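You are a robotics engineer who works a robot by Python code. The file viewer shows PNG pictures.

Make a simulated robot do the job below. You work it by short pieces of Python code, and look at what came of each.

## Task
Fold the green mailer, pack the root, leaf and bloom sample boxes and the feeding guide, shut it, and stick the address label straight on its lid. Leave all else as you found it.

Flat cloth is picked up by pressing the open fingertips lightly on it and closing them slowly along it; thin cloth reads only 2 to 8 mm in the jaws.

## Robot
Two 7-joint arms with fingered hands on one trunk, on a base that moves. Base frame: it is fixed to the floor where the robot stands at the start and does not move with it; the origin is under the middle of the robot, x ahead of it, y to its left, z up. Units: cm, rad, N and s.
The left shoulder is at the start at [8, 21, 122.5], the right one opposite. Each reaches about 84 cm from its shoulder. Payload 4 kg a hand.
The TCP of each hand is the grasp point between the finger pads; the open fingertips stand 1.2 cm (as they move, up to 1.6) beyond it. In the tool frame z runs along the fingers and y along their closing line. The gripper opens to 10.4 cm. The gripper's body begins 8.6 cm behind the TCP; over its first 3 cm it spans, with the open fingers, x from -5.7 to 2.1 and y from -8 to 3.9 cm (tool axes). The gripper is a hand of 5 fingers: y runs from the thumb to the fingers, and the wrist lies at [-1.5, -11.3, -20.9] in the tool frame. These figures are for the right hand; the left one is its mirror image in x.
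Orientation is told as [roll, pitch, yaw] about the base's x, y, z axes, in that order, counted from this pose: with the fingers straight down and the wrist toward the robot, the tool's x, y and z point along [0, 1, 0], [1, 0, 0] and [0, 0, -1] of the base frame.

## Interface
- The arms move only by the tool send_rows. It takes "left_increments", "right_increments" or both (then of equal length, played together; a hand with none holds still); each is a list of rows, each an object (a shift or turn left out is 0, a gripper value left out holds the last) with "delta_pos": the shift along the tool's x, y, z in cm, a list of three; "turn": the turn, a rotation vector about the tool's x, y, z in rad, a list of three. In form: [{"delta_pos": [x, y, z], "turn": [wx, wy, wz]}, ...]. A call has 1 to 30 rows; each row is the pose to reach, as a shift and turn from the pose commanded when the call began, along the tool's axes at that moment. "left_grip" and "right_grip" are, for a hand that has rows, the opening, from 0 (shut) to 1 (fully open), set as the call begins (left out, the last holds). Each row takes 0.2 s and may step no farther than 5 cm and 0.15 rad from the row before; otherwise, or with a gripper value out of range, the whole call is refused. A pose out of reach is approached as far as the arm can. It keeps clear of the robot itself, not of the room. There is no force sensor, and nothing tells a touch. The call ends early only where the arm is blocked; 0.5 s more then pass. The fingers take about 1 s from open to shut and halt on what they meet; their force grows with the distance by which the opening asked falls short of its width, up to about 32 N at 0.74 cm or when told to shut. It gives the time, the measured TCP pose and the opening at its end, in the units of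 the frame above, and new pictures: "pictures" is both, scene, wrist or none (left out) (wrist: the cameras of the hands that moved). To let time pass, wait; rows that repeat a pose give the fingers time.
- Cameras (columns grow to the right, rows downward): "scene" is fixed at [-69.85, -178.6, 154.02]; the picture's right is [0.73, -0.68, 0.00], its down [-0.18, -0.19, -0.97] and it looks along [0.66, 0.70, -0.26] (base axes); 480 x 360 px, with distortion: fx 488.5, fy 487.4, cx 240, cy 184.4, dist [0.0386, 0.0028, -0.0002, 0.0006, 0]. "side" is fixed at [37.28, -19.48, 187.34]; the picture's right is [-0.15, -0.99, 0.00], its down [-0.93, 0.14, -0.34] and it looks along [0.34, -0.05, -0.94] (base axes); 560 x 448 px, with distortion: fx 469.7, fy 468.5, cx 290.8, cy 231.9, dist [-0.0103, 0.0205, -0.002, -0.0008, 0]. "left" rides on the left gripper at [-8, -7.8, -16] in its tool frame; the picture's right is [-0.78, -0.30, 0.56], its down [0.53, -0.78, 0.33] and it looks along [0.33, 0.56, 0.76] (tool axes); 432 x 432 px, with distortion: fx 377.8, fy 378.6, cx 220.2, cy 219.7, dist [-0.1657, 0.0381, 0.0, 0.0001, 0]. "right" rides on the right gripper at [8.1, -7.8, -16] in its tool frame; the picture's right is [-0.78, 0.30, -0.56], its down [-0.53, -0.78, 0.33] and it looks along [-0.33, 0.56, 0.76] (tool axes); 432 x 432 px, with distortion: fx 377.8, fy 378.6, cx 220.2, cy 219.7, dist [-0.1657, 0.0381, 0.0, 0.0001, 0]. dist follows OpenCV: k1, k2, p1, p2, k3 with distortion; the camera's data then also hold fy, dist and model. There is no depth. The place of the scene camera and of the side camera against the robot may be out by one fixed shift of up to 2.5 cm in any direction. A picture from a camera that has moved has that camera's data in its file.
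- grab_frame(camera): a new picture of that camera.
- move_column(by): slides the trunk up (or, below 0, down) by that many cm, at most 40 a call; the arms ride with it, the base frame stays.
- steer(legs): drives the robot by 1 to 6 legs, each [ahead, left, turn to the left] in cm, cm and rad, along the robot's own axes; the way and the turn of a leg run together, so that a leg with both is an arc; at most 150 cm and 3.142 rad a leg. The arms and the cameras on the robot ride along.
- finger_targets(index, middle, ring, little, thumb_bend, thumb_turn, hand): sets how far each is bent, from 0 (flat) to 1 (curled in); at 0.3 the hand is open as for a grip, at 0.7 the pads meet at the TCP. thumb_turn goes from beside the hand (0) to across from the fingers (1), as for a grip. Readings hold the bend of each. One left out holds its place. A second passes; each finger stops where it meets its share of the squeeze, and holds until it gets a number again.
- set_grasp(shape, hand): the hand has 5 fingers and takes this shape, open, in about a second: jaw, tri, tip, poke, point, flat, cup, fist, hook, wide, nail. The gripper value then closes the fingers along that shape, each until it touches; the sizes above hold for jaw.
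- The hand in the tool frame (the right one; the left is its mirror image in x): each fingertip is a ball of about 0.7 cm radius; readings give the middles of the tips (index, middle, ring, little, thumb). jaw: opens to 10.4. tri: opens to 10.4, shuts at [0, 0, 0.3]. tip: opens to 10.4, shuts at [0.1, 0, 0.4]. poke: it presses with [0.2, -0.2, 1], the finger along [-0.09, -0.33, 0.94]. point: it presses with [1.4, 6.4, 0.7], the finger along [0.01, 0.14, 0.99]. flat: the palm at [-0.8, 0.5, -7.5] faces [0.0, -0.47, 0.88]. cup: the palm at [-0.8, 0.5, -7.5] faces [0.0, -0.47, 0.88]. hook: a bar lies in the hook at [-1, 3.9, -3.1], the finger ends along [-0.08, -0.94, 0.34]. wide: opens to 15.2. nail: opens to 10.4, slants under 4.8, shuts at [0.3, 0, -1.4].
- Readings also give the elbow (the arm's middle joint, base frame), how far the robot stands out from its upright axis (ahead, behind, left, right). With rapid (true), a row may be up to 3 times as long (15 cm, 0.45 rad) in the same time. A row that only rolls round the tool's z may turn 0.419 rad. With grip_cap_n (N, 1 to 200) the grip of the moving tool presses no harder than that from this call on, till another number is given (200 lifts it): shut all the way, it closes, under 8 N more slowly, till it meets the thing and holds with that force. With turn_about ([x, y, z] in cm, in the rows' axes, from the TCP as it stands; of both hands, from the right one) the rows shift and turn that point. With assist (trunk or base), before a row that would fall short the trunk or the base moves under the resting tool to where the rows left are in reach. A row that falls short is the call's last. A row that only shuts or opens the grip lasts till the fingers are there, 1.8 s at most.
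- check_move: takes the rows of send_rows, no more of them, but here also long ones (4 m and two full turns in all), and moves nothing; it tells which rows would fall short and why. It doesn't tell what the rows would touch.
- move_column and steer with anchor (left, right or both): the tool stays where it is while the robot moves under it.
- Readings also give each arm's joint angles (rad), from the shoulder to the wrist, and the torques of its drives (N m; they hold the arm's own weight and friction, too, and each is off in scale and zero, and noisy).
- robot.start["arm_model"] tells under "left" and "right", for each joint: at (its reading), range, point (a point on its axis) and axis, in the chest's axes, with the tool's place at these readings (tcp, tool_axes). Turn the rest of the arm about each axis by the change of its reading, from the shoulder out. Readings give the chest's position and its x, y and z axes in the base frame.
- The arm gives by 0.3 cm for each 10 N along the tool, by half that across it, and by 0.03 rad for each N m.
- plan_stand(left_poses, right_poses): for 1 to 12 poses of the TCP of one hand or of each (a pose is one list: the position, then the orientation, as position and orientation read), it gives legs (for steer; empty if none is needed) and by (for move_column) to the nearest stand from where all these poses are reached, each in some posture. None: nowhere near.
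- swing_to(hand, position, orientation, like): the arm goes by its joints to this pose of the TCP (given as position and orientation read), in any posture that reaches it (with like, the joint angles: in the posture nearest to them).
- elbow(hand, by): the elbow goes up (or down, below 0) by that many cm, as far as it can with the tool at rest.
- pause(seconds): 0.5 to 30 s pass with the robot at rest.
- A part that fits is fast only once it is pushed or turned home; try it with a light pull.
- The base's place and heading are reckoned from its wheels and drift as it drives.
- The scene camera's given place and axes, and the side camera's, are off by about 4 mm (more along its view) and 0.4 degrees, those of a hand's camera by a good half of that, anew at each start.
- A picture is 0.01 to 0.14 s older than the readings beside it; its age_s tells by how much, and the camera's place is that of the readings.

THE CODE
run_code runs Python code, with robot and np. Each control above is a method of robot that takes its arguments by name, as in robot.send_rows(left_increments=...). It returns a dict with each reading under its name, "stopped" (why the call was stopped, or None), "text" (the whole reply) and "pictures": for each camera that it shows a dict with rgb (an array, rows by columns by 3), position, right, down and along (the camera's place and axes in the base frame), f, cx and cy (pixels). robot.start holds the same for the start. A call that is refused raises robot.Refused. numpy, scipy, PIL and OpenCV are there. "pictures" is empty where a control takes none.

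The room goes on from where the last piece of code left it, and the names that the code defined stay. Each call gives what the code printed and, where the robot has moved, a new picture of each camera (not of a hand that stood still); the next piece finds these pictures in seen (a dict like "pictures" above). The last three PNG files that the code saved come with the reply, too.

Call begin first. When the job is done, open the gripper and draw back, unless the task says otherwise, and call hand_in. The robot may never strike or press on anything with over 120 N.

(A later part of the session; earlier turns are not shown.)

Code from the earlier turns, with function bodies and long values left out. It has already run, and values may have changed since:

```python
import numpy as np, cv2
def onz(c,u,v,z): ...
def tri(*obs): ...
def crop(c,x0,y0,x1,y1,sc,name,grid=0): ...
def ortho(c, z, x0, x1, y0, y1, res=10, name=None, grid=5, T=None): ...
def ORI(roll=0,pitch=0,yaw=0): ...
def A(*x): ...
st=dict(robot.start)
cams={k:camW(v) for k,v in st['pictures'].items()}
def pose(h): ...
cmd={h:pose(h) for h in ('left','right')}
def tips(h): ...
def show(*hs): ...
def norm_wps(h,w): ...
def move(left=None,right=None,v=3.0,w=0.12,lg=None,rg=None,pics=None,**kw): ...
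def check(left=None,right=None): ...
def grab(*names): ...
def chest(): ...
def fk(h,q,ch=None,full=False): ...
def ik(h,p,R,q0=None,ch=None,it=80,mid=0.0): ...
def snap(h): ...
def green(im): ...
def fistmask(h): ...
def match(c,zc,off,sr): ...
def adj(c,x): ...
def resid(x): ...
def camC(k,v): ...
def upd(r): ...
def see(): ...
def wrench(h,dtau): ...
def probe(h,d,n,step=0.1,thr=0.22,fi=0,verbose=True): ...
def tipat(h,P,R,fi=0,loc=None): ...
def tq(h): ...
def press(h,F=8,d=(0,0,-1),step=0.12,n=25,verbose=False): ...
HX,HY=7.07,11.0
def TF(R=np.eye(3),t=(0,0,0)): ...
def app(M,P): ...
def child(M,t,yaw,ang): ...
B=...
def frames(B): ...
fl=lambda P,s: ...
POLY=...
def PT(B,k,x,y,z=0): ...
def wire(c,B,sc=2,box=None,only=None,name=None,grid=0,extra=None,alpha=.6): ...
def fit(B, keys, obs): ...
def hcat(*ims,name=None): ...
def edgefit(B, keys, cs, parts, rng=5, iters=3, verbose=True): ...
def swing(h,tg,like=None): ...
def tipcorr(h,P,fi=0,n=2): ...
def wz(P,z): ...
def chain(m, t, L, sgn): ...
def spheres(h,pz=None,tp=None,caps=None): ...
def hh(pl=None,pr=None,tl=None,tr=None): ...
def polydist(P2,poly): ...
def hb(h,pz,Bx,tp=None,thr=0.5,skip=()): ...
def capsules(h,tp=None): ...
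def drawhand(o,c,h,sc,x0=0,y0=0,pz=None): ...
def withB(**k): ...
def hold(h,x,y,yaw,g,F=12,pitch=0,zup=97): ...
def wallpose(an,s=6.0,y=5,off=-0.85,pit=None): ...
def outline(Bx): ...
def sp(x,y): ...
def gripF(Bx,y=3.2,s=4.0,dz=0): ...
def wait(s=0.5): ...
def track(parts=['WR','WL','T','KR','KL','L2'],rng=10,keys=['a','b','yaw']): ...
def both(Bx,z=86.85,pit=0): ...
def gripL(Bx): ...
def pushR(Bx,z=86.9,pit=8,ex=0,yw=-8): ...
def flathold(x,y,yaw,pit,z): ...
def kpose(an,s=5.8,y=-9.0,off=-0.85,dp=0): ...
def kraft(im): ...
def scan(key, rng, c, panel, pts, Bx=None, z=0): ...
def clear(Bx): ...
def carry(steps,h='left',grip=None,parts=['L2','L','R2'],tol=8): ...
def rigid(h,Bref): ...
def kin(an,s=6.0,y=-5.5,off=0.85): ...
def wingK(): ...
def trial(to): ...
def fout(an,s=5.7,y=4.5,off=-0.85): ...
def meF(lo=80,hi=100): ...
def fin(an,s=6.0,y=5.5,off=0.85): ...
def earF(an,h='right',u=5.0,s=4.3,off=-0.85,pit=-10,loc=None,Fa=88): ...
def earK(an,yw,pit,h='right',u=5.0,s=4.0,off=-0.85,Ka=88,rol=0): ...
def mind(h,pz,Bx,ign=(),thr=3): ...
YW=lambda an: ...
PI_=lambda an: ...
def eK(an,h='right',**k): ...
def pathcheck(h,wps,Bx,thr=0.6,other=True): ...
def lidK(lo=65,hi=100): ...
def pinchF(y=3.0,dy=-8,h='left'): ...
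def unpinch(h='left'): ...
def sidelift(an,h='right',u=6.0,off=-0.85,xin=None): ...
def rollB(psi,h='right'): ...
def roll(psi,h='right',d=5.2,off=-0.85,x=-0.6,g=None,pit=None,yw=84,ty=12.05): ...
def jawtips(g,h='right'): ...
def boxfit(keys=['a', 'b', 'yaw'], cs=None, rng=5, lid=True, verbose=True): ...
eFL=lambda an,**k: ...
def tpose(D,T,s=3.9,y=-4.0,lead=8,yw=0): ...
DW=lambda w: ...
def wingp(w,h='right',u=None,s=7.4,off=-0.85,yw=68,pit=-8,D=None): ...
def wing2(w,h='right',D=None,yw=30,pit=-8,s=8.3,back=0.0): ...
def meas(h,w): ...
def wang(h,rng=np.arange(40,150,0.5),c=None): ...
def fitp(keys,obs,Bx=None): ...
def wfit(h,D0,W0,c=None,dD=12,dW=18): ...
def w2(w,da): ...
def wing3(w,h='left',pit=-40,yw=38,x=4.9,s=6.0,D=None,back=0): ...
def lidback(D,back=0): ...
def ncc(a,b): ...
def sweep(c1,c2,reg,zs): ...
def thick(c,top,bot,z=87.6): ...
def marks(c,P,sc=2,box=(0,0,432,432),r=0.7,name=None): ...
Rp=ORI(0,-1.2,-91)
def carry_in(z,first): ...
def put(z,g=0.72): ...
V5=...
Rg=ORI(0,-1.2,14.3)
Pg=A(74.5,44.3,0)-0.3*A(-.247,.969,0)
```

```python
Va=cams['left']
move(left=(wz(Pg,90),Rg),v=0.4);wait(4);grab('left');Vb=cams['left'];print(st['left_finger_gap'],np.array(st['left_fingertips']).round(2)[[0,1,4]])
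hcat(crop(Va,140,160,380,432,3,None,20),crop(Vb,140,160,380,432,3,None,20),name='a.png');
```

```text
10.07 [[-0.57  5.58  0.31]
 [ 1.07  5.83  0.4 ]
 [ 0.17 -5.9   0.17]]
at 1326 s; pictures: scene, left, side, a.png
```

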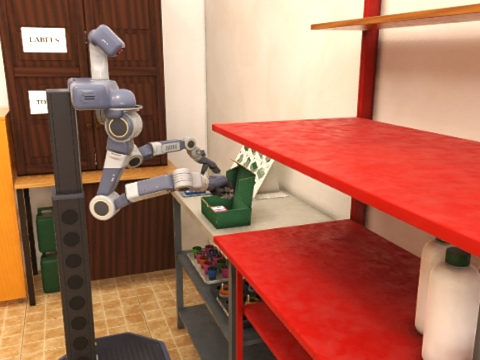

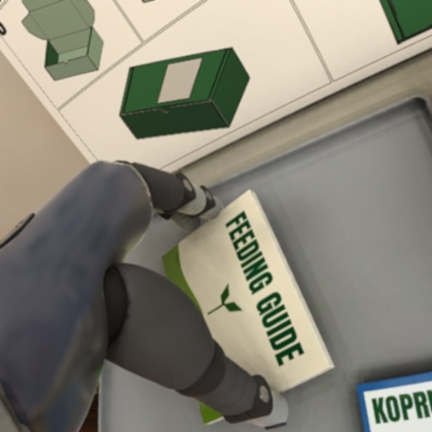

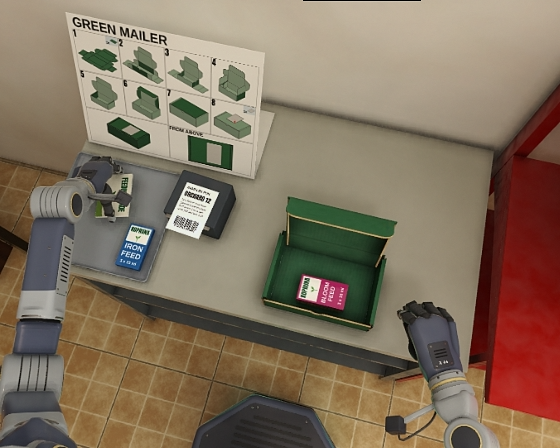

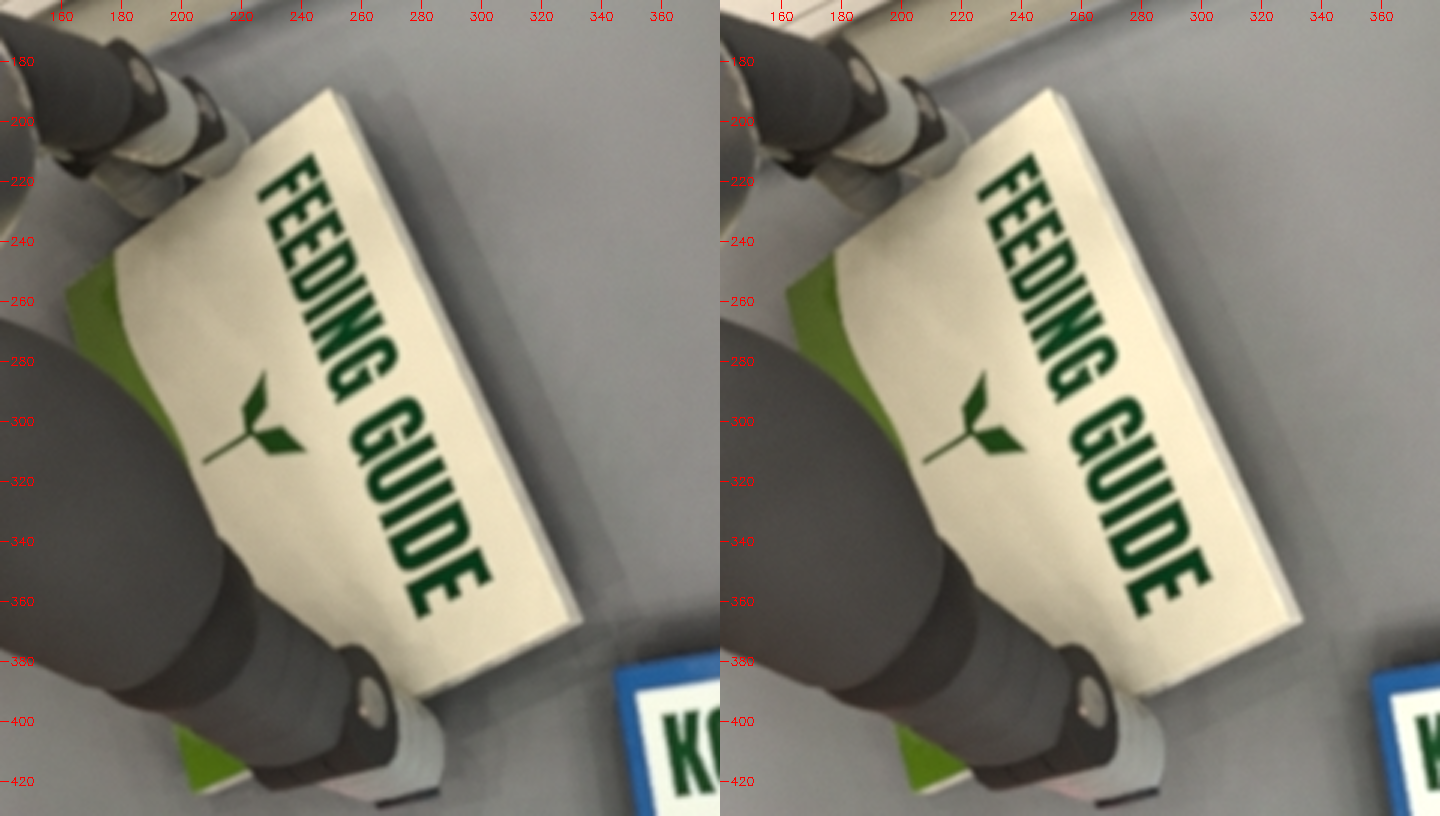

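```python
wl=[(A(72,43,96.5),ORI(0,-1.2,10)),(A(63,29,98),ORI(0,-1.2,-30)),(A(61.5,8,98),ORI(0,-1.2,-70)),(A(63.2,-6.4,96.5),Rp)]
if pathcheck('left',wl,B,thr=1):
    move(left=wl,v=1.5,w=0.05,pics='wrist');show('left');grab('side','right')
    print(hb('left',(A(63.5,-6.4,91.6),Rp),B,thr=1.2))
    hcat(wire(cams['left'],B,1.3),crop(cams['right'],0,0,432,432,1.3,None),wire(cams['side'],B,3,(230,170,450,340)),name='a.png');
```

```text
left hits {'WL:f21': 0.9, 'WL:f22': 0.9, 'WL:f31': 0.2, 'WL:f32': 0.1, 'WL:f30': 1.0} hands (6.8, 'f21', 'f01')
every row is in reach
left p [63.36 -6.34 96.48] rpy [ -0.1  -0.6 -90.7] err [ 0.16  0.06 -0.02] [0.6 0.1 0.3] gap 8.42 elb [ 45.  26. 111.] q [ 0.29  0.88 -1.09  1.31  1.24 -1.29 -0.83]
{'T:wrist': 0.9}
at 1337 s; pictures: scene, left, side, a.png
```

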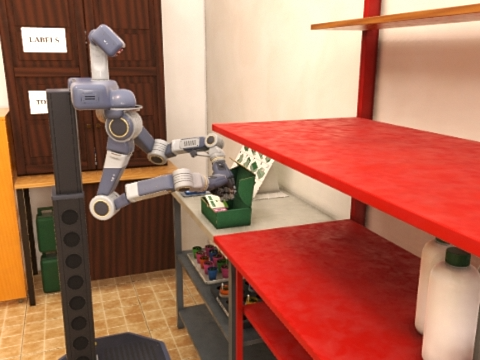

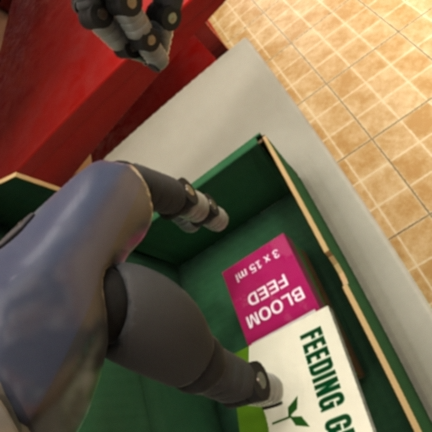

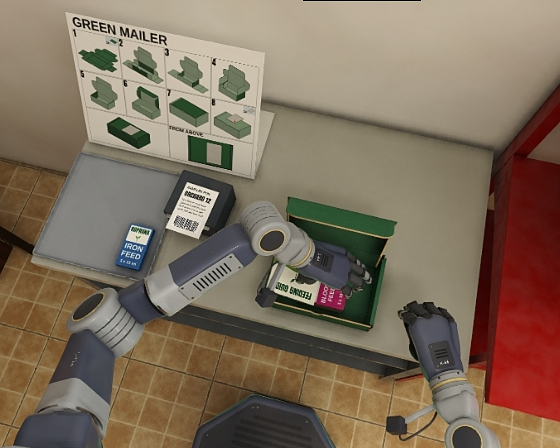

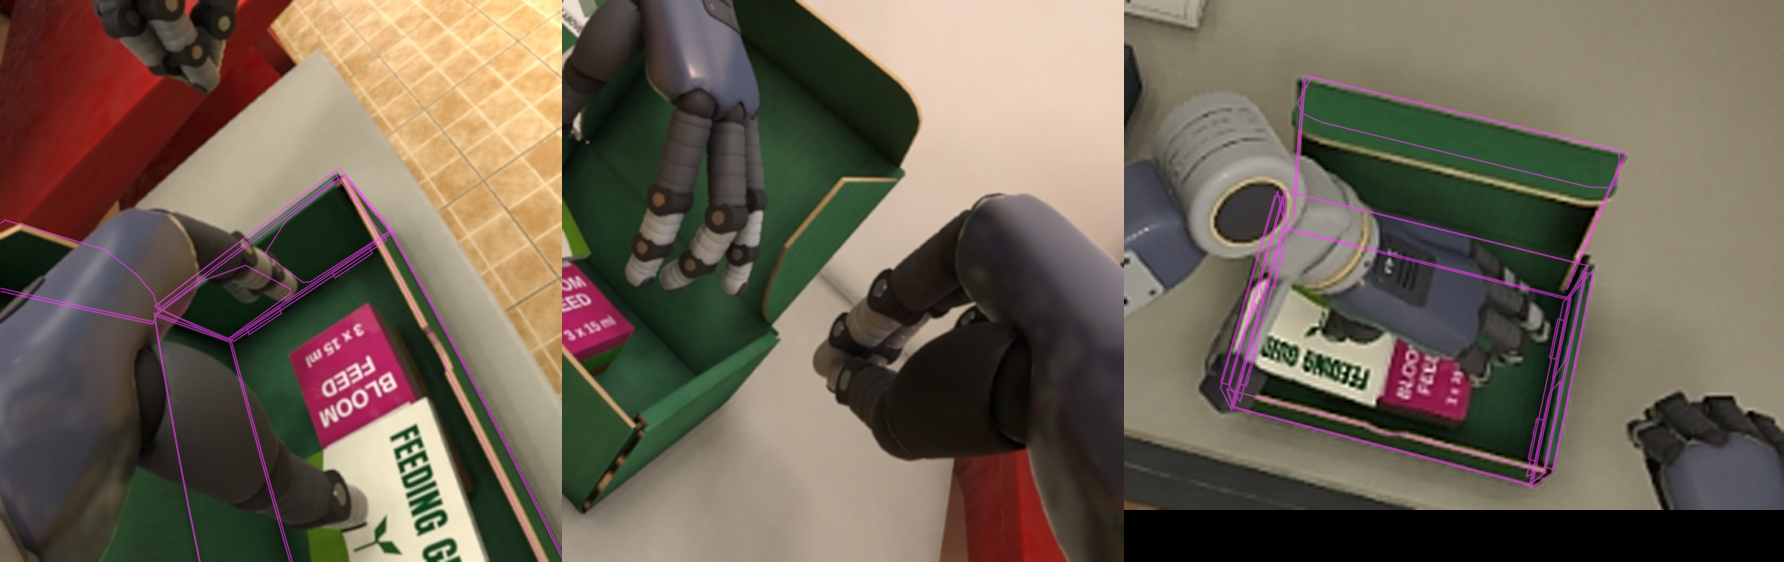

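```python
move(left=[(A(61,-5,100),ORI(0,-1.2,-80)),(A(56,2,101),ORI(0,-5,-30)),(A(55,9,99),ORI(0,-5,-10))],v=2,lg=0.0,grip_cap_n=200);wait(0.5);grab('left','side','scene');show('left')
Vg=cams['left']
hcat(crop(Vg,0,0,432,432,2,None,20),wire(cams['side'],B,5,(250,200,410,340),grid=10,alpha=.25),name='a.png');
```

```text
left p [55.19  9.13 98.94] rpy [ 0.2 -4.6 -9.6] err [ 0.19  0.13 -0.06] [0.2 0.3 0.4] gap 0.02 elb [ 23.  28. 102.] q [ 1.44  0.29 -1.91  2.24 -0.   -1.46  0.42]
at 1341 s; pictures: scene, left, side, a.png
```

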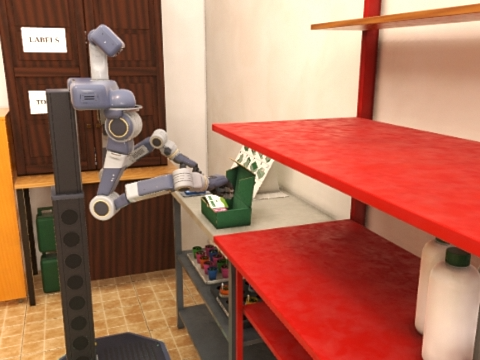

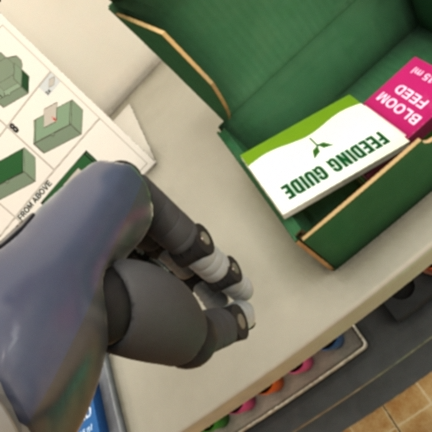

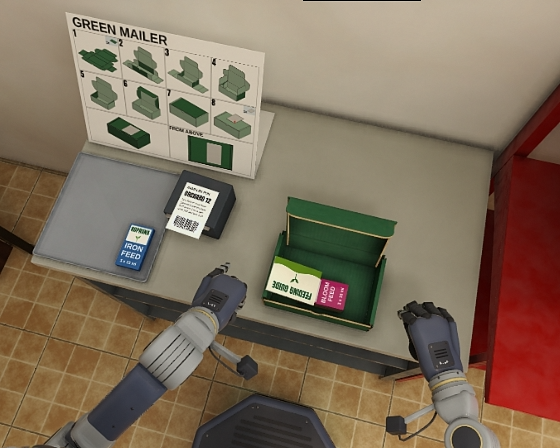

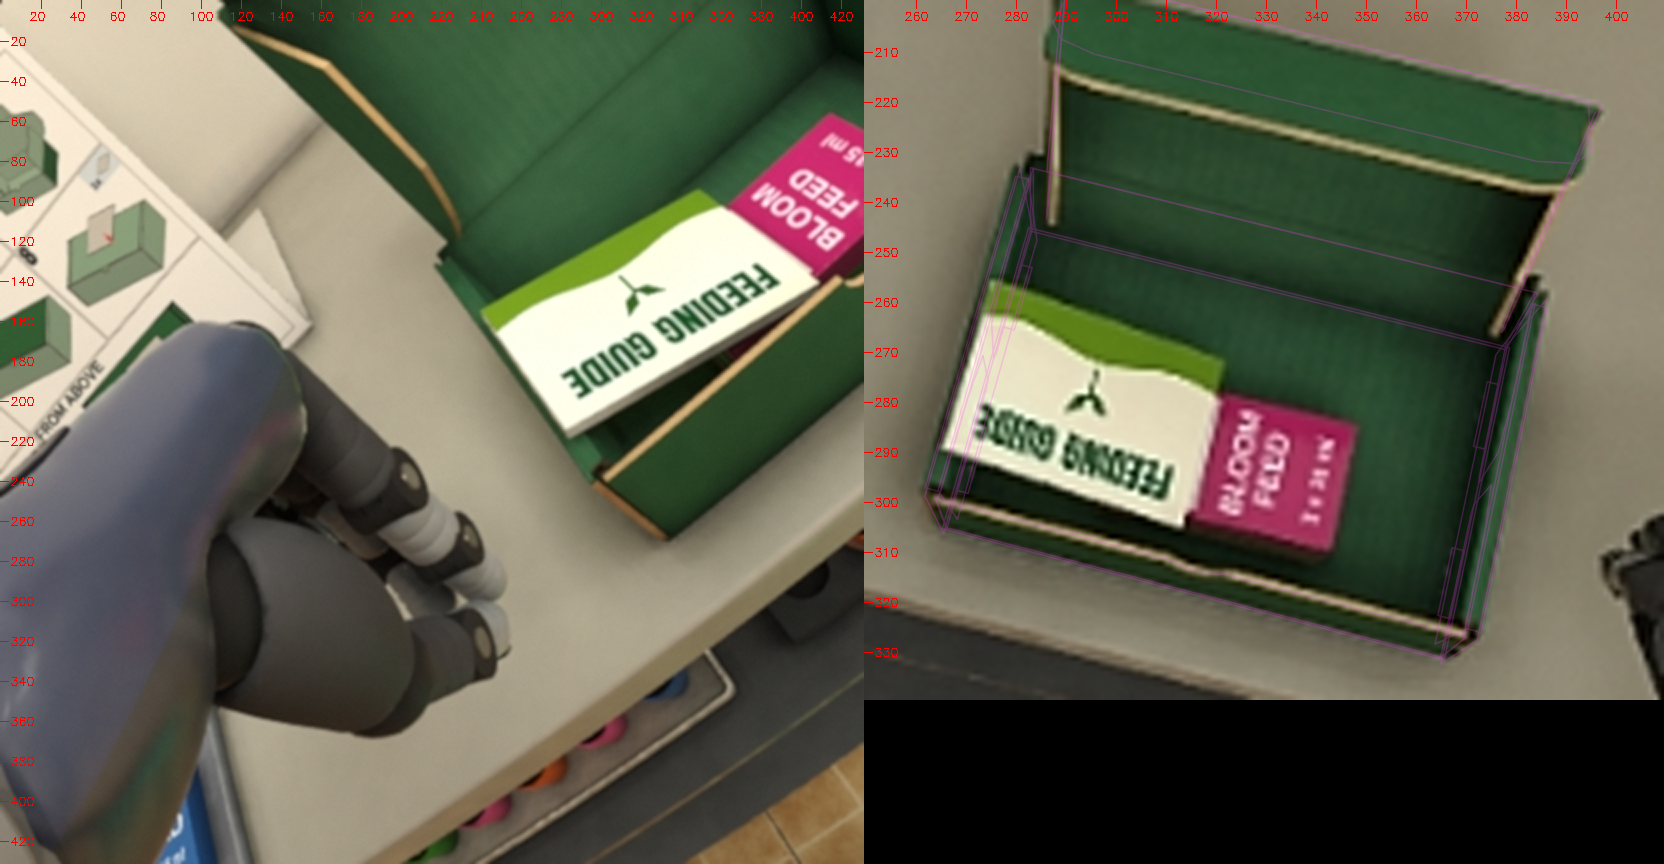

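```python
S_=cams['side']
GC=[tri((Vg,*u),(S_,*v)) for u,v in (((240.5,155.5),(275,255.6)),((283,215.5),(265.3,289.3)),((408,140),(313.7,304.6)),((348.5,94.5),(321.8,271.5)))]
print(GC);GC=np.array([g[0] for g in GC]);gc=GC.mean(0)
ex=(GC[0]+GC[1]-GC[2]-GC[3]);ex/=np.linalg.norm(ex);ey=(GC[0]+GC[3]-GC[1]-GC[2]);ey/=np.linalg.norm(ey)
print(gc,ex,ey,np.linalg.norm(GC-np.roll(GC,1,0),axis=1))
print('bloom',[onz(S_,u,v,90.83).round(2) for u,v in ((348,284.7),(343,309.5),(315,302.3),(321,278.3))])
rl=np.degrees(np.arcsin(ex[2]));yw=np.degrees(np.arctan2(ey[1],ey[0]));print(rl,yw)
Rq=ORI(rl,0,yw);Pq=gc+ex*0.3+Rq@A(0,0,-0.1)
for g in (0.84,0.72): print(g,hb('right',(Pq,Rq),B,jawtips(g,'right'),thr=1.0))
print(Pq,(Pq+jawtips(.84,'right')@Rq.T).round(1))
```

```text
[(array([67.79,  4.66, 94.08]), [0.02, 0.02]), (array([60.47,  4.81, 94.  ]), [0.03, 0.03]), (array([60.44, -5.28, 90.94]), [0.07, 0.07]), (array([67.68, -5.37, 90.99]), [0.05, 0.05])]
[64.1  -0.29 92.51] [0.01 0.96 0.29] [ 1.   -0.02  0.01] [10.49  7.32 10.55  7.24]
bloom [array([ 66.22, -11.34,  90.83]), array([ 60.87, -11.39,  90.83]), array([60.95, -5.49, 90.83]), array([66.22, -5.57, 90.83])]
16.976866072223363 -0.944188093282579
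0.84 {'F:t1': 0.4, 'F:t2': -0.4}
0.72 {'F:t1': 0.5, 'F:t2': 0.2}
[64.1  -0.04 92.69] [[69.2  0.6 92.5]
 [69.1 -1.1 92. ]
 [69.2 -2.8 91.9]
 [69.  -4.7 93.2]
 [58.9  0.1 92.4]]
at 1341 s; pictures: none, as the robot has not moved
```

```python
move(left=(A(57,22,101),ORI(0,-5,-20)),v=3)
Pq=A(64.45,-0.3,92.62)
Pf=A(64.45,-6.35,91.33+0.1);Rf=ORI(0,0,-1)
print(hb('right',(Pq,Rq),B,jawtips(.8,'right'),thr=1.0),hb('right',(Pf+A(.3,0,0),Rf),B,jawtips(.7,'right'),thr=1.0),hb('right',(Pf+A(.3,0,0),Rf),B,jawtips(.8,'right'),thr=1.0))
up=-Rq[:,2]
wr=[(A(60,-12,101),ORI(5,-10,5)),(Pq+up*5+A(-.3,0,0),Rq),(Pq+up*2.2,Rq)]
move(right=cmd['right'],rg=0.8,grip_cap_n=200);wait(0.6)
if pathcheck('right',wr,B,thr=0.8):
    move(right=wr,v=2);wait(0.5);grab('right','left');print(tips('right').round(2));show('right')
    hcat(marks(cams['right'],tips('right'),1.6),marks(cams['left'],tips('right'),1.6),name='a.png')
```

```text
{'F:t1': 0.5, 'F:t2': 0.2} {'F:t1': 0.8, 'F:t2': 0.9} {'F:t1': 0.6, 'F:t2': 0.6}
right hits {'F:t2': 0.7} hands (14.2, 'cam', 'cam')
every row is in reach
[[69.   -0.42 94.8 ]
 [69.04 -1.94 94.25]
 [69.04 -3.69 94.17]
 [69.1  -5.37 95.25]
 [59.29 -0.73 94.73]]
right p [64.22 -0.95 95.01] rpy [16.9  0.1 -1.1] err [-0.22 -0.01  0.29] [-0.1  0.1 -0.1] gap 8.15 elb [ 30. -24. 101.] q [-0.03  0.3  -0.54  1.72 -0.01 -1.29  0.72]
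at 1349 s; pictures: scene, right, left, side, a.png
```

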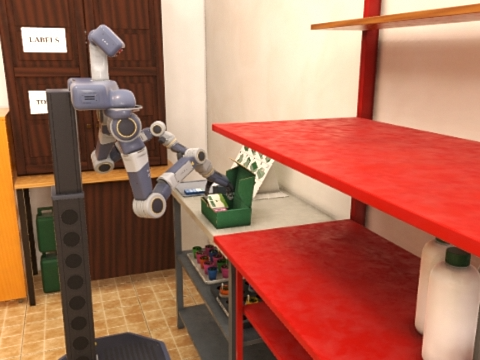

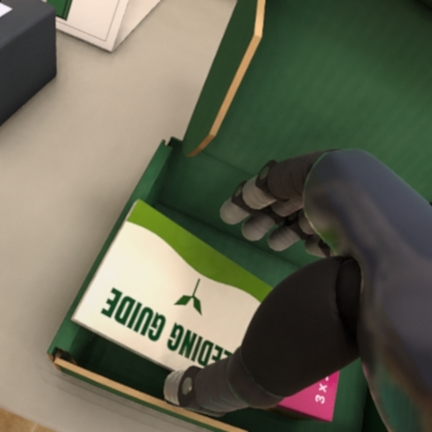

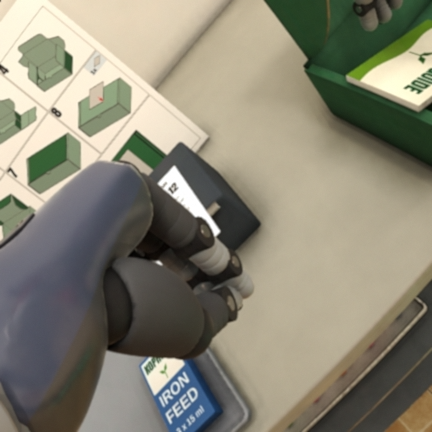

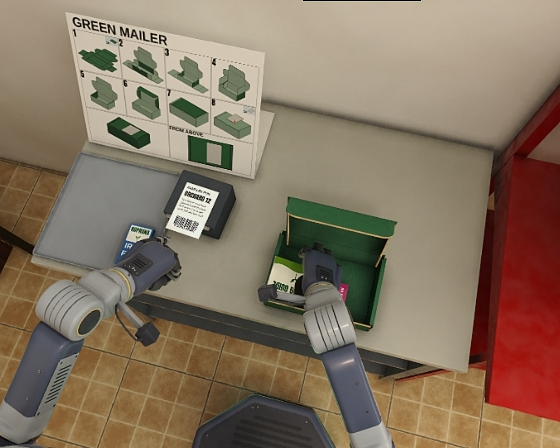

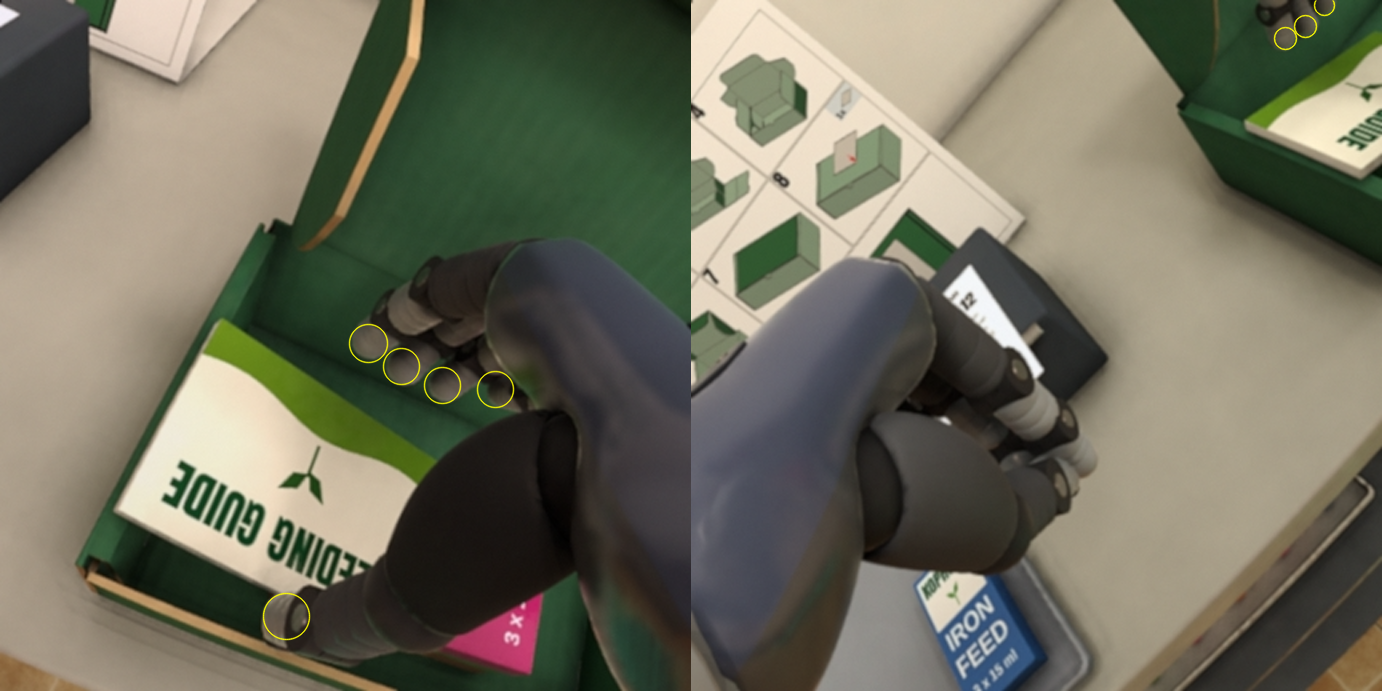

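```python
err=pose('right')[0]-cmd['right'][0]
Pq=A(64.42,-0.25,92.4)
move(right=(Pq-err+up*0.9,Rq),v=0.6);print(pose('right')[0],tips('right')[4])
move(right=(Pq-err,Rq),v=0.4);print(pose('right')[0],tips('right').round(2))
move(right=cmd['right'],rg=0.0,grip_cap_n=14);wait(0.8);print(st['right_finger_gap'],np.array(st['right_fingertips']).round(2))
p,_=cmd['right'];move(right=(p+A(0,-0.2,0.7),Rq),v=0.3);wait(0.5);grab('right','left');print(st['right_finger_gap'])
hcat(marks(cams['right'],tips('right'),1.6),crop(cams['left'],280,0,432,150,4.5,None),name='a.png');
```

```text
[64.66 -0.41 93.35] [59.73 -0.19 93.07]
[64.53 -0.34 92.5 ] [[69.31  0.18 92.28]
 [69.35 -1.34 91.74]
 [69.35 -3.09 91.66]
 [69.41 -4.76 92.75]
 [59.6  -0.12 92.22]]
6.75 [[ 0.62  4.09  0.42]
 [-1.14  4.1   0.24]
 [-2.81  4.05 -0.01]
 [-4.21  3.61 -1.17]
 [ 0.12 -4.32  0.26]]
6.75
at 1354 s; pictures: scene, right, side, a.png
```

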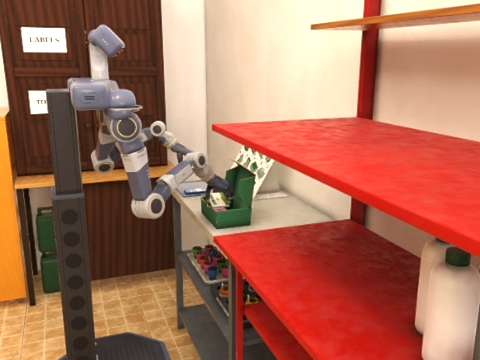

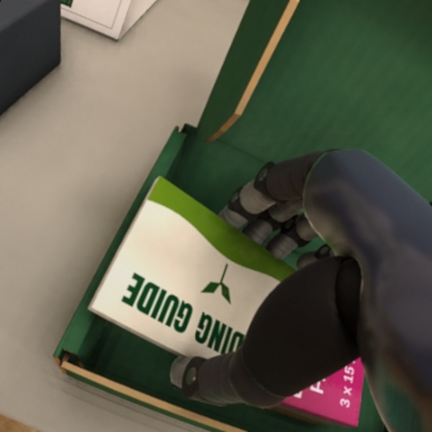

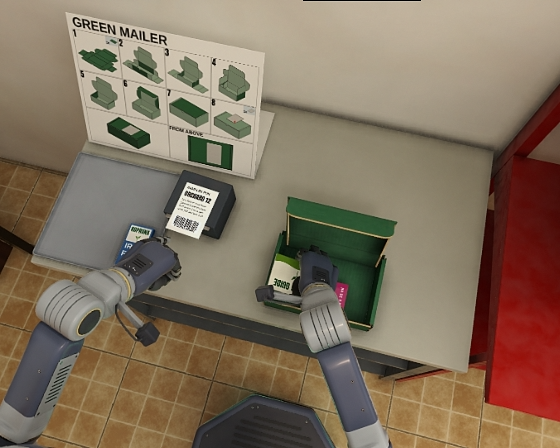

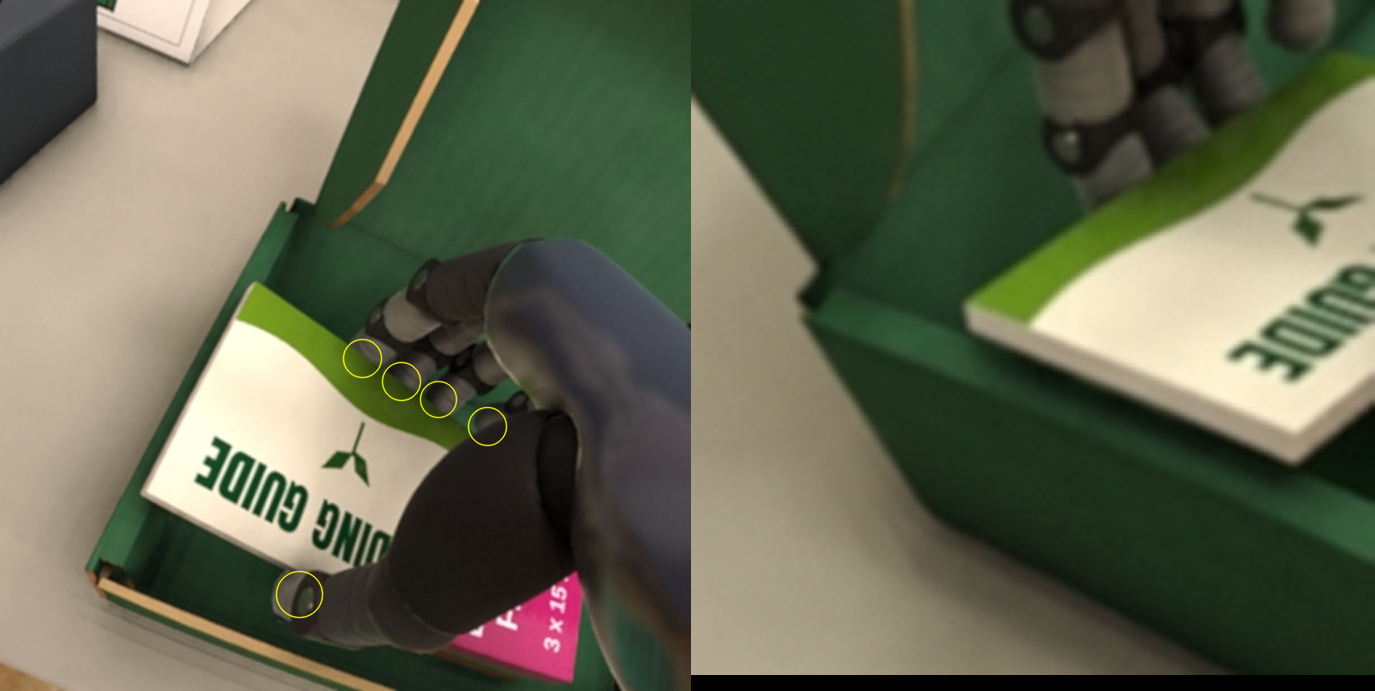

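```python
Pf=A(64.5,-6.35,0)-wz(err,0)
move(right=[(A(64.5,-3,93.2)-err,ORI(12,0,-1)),(wz(Pf,92.2),Rf)],v=0.6,w=0.05);print(pose('right')[0],st['right_finger_gap'])
for z in (91.6,91.3,91.1,90.9):
    move(right=(wz(Pf,z),Rf),v=0.3);print(z,pose('right')[0],st['right_finger_gap'])
    if pose('right')[0][2]-z>0.42: break
move(right=cmd['right'],rg=0.77);wait(0.8);print(st['right_finger_gap'],tips('right').round(1))
move(right=[(wz(Pf+A(-.1,0,0),96),Rf),(A(59,-15,101),ORI(0,-5,10))],v=1.0,pics='wrist');grab('side')
hcat(wire(cams['right'],B,1.6,alpha=.3),wire(cams['side'],B,5,(250,200,410,340),grid=10,alpha=.25),name='a.png');
```

```text
[64.5  -6.45 92.38] 6.86
91.6 [64.51 -6.34 91.8 ] 6.86
91.3 [64.48 -6.38 91.53] 6.85
91.1 [64.46 -6.43 91.4 ] 6.76
90.9 [64.55 -6.35 91.18] 6.74
7.92 [[ 69.3  -5.9  90.8]
 [ 69.3  -7.6  90.9]
 [ 69.4  -9.2  91.2]
 [ 69.3 -10.8  92.8]
 [ 59.8  -6.3  90.8]]
at 1366 s; pictures: scene, right, side, a.png
```

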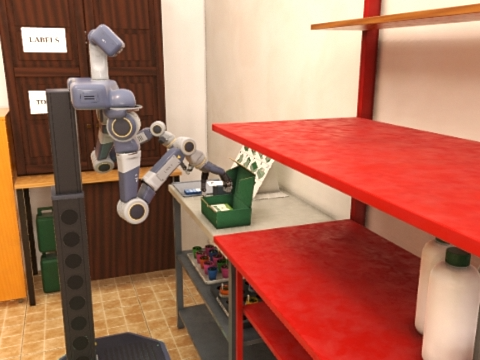

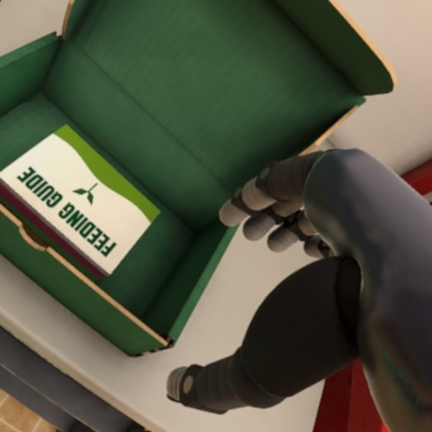

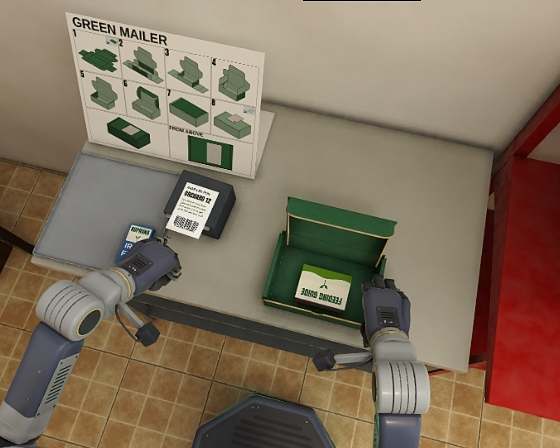

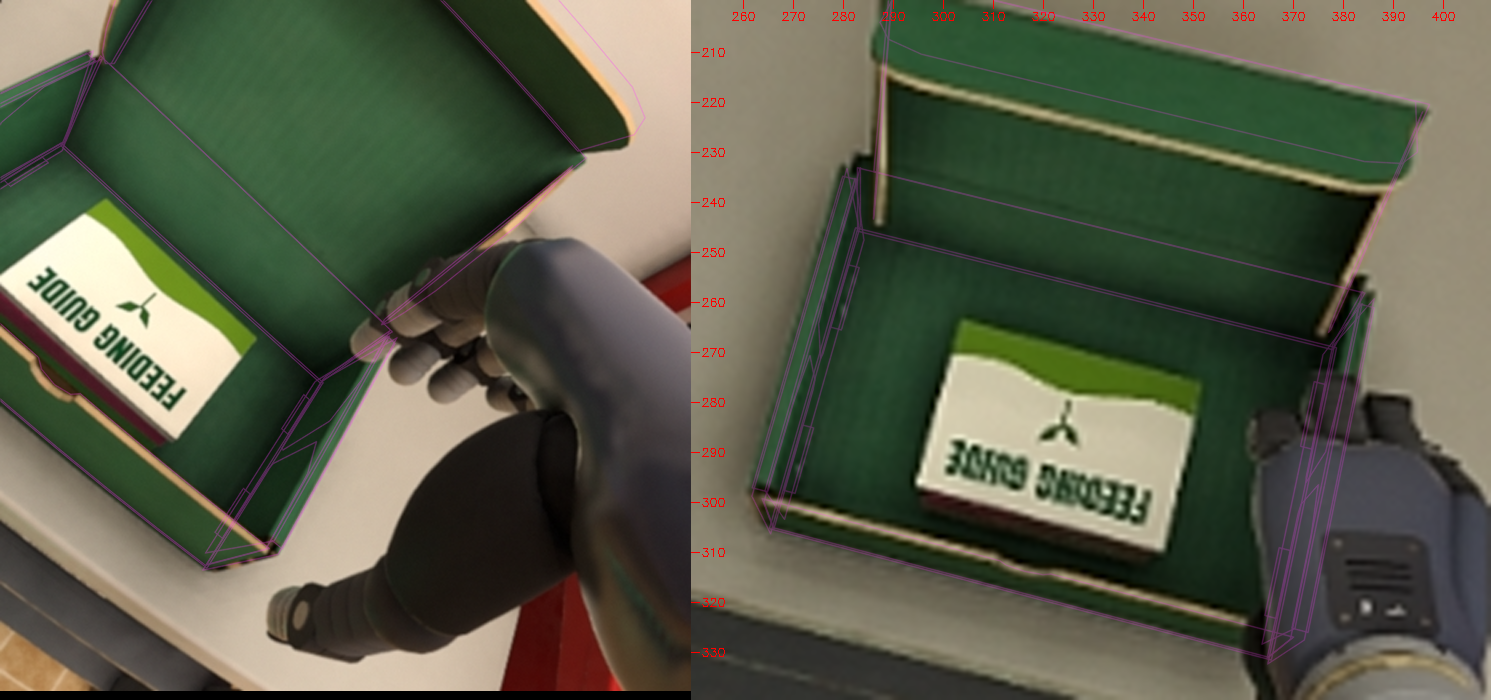

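```python
Vr1=cams['right']
move(right=(A(57,-22,100),ORI(0,-22,28)),left=(A(56,12,100),ORI(0,-22,-32)),rg=0.46,v=3);wait(0.6);grab('left','right','side')
b_=withB(T=62);edgefit(b_,['a','b','yaw'],[cams['left'],cams['right'],cams['side']],['F','L','R'],5,3)
edgefit(b_,['D','T'],[cams['left'],cams['right'],cams['side']],['T'],8,4)
hcat(wire(cams['left'],b_,1.8,alpha=.4),wire(cams['right'],b_,1.8,alpha=.4),name='a.png');wire(cams['side'],b_,5,(250,185,410,340),alpha=.35,name='b.png')
print(np.array(st['right_fingertips']).round(2))
```

```text
{'a': 65.6, 'b': -6.25, 'yaw': -1.29} n 248 med 0.59
{'D': -7.7, 'T': 64.67} n 101 med 0.58
[[ 0.6   3.1   0.43]
 [-1.11  3.06  0.34]
 [-2.75  3.13  0.02]
 [-4.12  3.37 -1.18]
 [-0.06 -3.12  0.35]]
at 1368 s; pictures: scene, right, left, side, a.png, b.png
```

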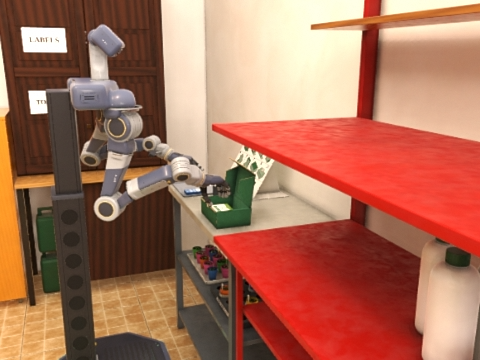

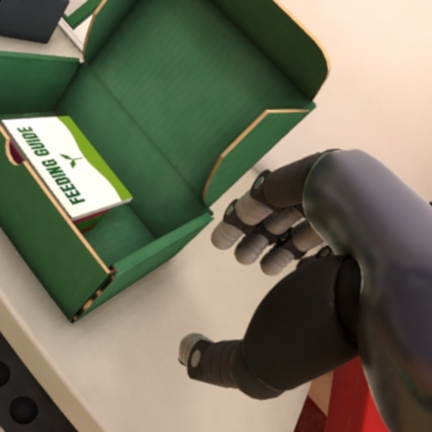

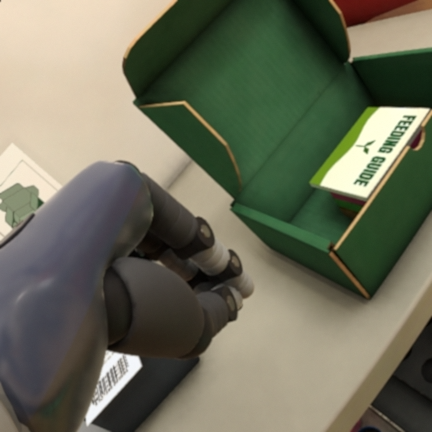

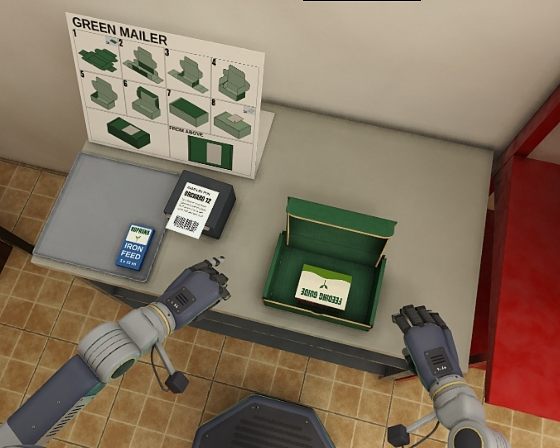

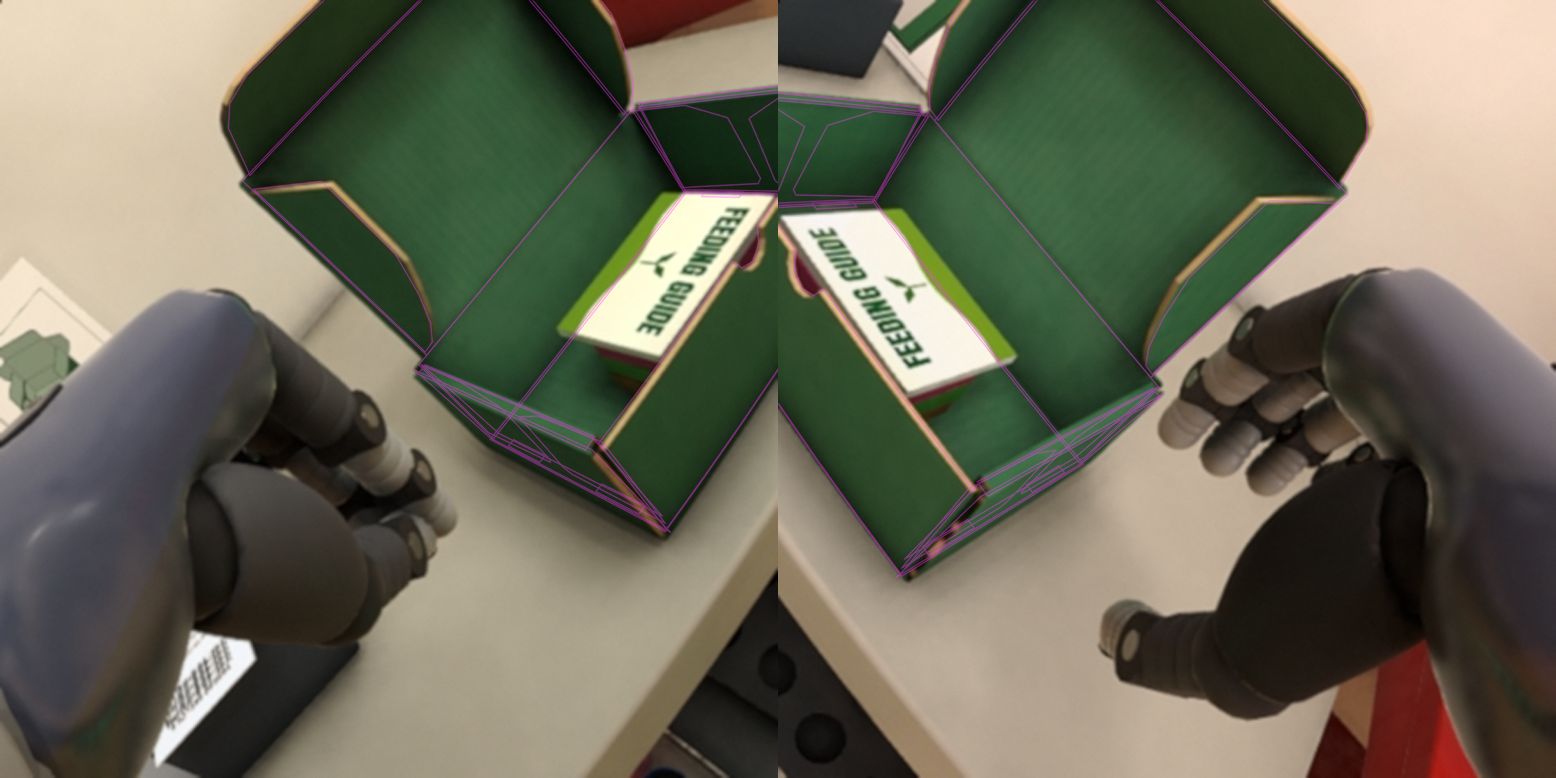

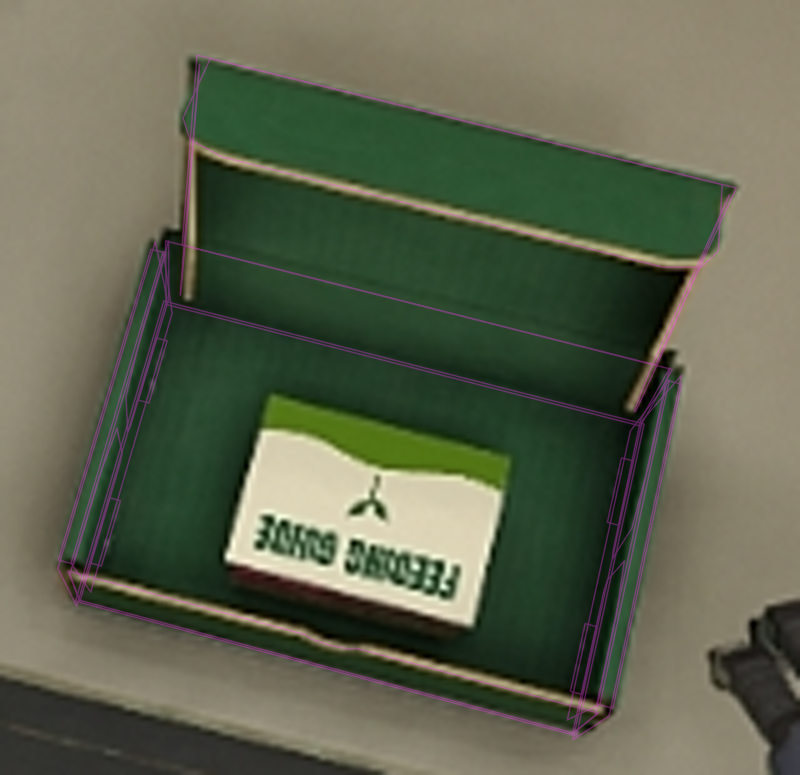

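```python
B.update(b_);B['WR']=102
print('hinge',PT(B,'D',0,0),'Ftop',PT(B,'F',7.0,0),POLY['F'][:6],'Rinner',PT(B,'R2',0,0),PT(B,'R2',7,0),HX,HY)
for T_ in (98,101,104,107):
    print(T_,[ (ph,PT(withB(D=ph-B['K'],T=T_),'T',6.5,0)[[0,2]].round(2).tolist()) for ph in (145,150,153,156,160)])
tpC=np.array(st['right_fingertips']);fm=(tpC[0]+tpC[1])/2*[0,1,1]
def fpt(Bx,c,y=0,rho=0.85):
    if c>=0.6: return PT(Bx,'T',c,y,-rho)
    if c<=-0.6: return PT(Bx,'D',13.8+c,y,-rho)
    t=(0.6-c)/1.2;E=PT(Bx,'T',0,y,0);v=fpt(Bx,0.6,y,rho)*(1-t)+fpt(Bx,-0.6,y,rho)*t-E
    return E+v/np.linalg.norm(v)*np.hypot(rho,0.6)*(1-0.16*4*t*(1-t))
def lidpose(ph,T,c,pit,y=0,rho=0.85):
    Bx=withB(D=ph-B['K'],T=T);R=ORI(0,pit,B['yaw']);return (fpt(Bx,c,y,rho)-R@fm,R),Bx
PH1=[(78.8,65,3.4,-8),(86,70,3.3,-8),(95,74,3.0,-8),(105,76,2.6,-6),(115,75,1.8,-5),(123,72,0.8,-5),(130,68,-0.2,-6),(137,66,-0.9,-8),(143,65,-1.0,-10)]
c0,C0=chest()
for w in PH1:
    pz,Bx=lidpose(*w);print(w,pz[0].round(1),hb('right',pz,Bx,tpC,thr=1.0),[ (round(ik('right',*pz,ch=(c0+A(0,0,dz),C0),mid=.1)[1],1),round(ik('right',*pz,ch=(c0+A(0,0,dz),C0),mid=.1)[3],2)) for dz in (0,6)])
```

```text
hinge [73.11 -6.42 93.49] Ftop [58.29 -6.08 93.3 ] [(0, -10.87), (7.1, -10.87), (7.1, -1.05), (6.4, -0.75), (6.05, 0), (6.4, 0.75)] Rinner [ 65.36 -16.98  93.57] [ 65.37 -16.61  86.58] 7.07 11.0
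98 [(145, [58.86, 95.61]), (150, [58.73, 94.36]), (153, [58.7, 93.61]), (156, [58.71, 92.85]), (160, [58.79, 91.85])]
101 [(145, [59.16, 95.46]), (150, [59.04, 94.24]), (153, [59.02, 93.5]), (156, [59.04, 92.77]), (160, [59.13, 91.79])]
104 [(145, [59.48, 95.33]), (150, [59.37, 94.14]), (153, [59.35, 93.42]), (156, [59.38, 92.7]), (160, [59.46, 91.74])]
107 [(145, [59.8, 95.22]), (150, [59.7, 94.05]), (153, [59.69, 93.35]), (156, [59.71, 92.65]), (160, [59.8, 91.72])]
(78.8, 65, 3.4, -8) [ 70.4  -6.4 109.7] {'T:f02': 0.0, 'T:f12': 0.0, 'T:f22': 0.3} [(np.float64(0.0), 0.31), (np.float64(0.0), 0.48)]
(86, 70, 3.3, -8) [ 68.3  -6.3 109.3] {'T:f02': 0.0, 'T:f12': 0.1, 'T:f22': 0.4} [(np.float64(0.0), 0.27), (np.float64(0.0), 0.45)]
(95, 74, 3.0, -8) [ 66.   -6.3 108.6] {'T:f02': -0.0, 'T:f12': 0.1, 'T:f22': 0.4} [(np.float64(0.0), 0.25), (np.float64(0.0), 0.44)]
(105, 76, 2.6, -6) [ 63.8  -6.2 107.7] {'T:f02': -0.0, 'T:f12': 0.1, 'T:f22': 0.4} [(np.float64(0.0), 0.2), (np.float64(0.0), 0.4)]
(115, 75, 1.8, -5) [ 62.3  -6.2 106.6] {'D:f02': 0.9, 'D:f11': 0.9, 'D:f12': 0.8, 'T:f02': -0.0, 'T:f11': 0.9, 'T:f12': 0.1, 'T:f22': 0.4} [(np.float64(0.0), 0.19), (np.float64(0.0), 0.4)]
(123, 72, 0.8, -5) [ 61.5  -6.2 105.8] {'D:f02': 0.3, 'D:f12': 0.3, 'D:f22': 0.6, 'T:f02': -0.0, 'T:f12': 0.1, 'T:f22': 0.4} [(np.float64(0.0), 0.21), (np.float64(0.0), 0.42)]
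(130, 68, -0.2, -6) [ 61.9  -6.2 104.6] {'D:f02': 0.1, 'D:f12': 0.1, 'D:f22': 0.3, 'T:f02': 0.1, 'T:f12': 0.1, 'T:f22': 0.3, 'T:t2': 0.7} [(np.float64(0.0), 0.27), (np.float64(0.0), 0.48)]
(137, 66, -0.9, -8) [ 61.2  -6.1 102.9] {'D:f02': 0.0, 'D:f12': 0.0, 'D:f22': 0.3, 'T:f02': 0.4, 'T:f12': 0.4, 'T:f22': 0.5, 'T:t2': 0.3} [(np.float64(0.0), 0.36), (np.float64(0.0), 0.58)]
(143, 65, -1.0, -10) [ 60.3  -6.1 101.7] {'D:f02': 0.0, 'D:f12': 0.0, 'D:f22': 0.3, 'T:f02': 0.5, 'T:f12': 0.5, 'T:f22': 0.6, 'T:t2': 0.5} [(np.float64(0.0), 0.43), (np.float64(0.0), 0.66)]
at 1368 s; pictures: none, as the robot has not moved
```

```python
def look(Bx,name='a.png',sc=1.3):
    grab('side','left','right')
    return hcat(wire(cams['left'],Bx,sc,alpha=.4),wire(cams['right'],Bx,sc,alpha=.4),wire(cams['side'],Bx,3.4,(245,185,420,350),alpha=.4),name=name)
p0=lidpose(*PH1[0])[0]
wr=[(A(58,-18,112),ORI(0,-15,15)),(p0[0]+A(-2,0,4.5),p0[1]),(p0[0]+A(0.5,0,1.5),p0[1])]
if pathcheck('right',wr,B,thr=0.8):
    move(right=wr,v=2.5,grip_cap_n=200)
    move(right=[lidpose(*w)[0] for w in PH1[:4]],v=0.6);show('right')
    look(lidpose(*PH1[3])[1])
```

```text
right hits {} hands (17.8, 'palm', 'cam')
every row is in reach
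right p [ 63.67  -6.29 108.06] rpy [ 0.1 -6.6 -1.6] err [-0.15 -0.08  0.38] [ 0.  -0.6 -0.3] gap 4.7 elb [ 39. -23. 104.] q [-0.1   0.58 -0.55  1.94 -0.17 -1.83  0.59]
at 1375 s; pictures: scene, right, side, a.png
```

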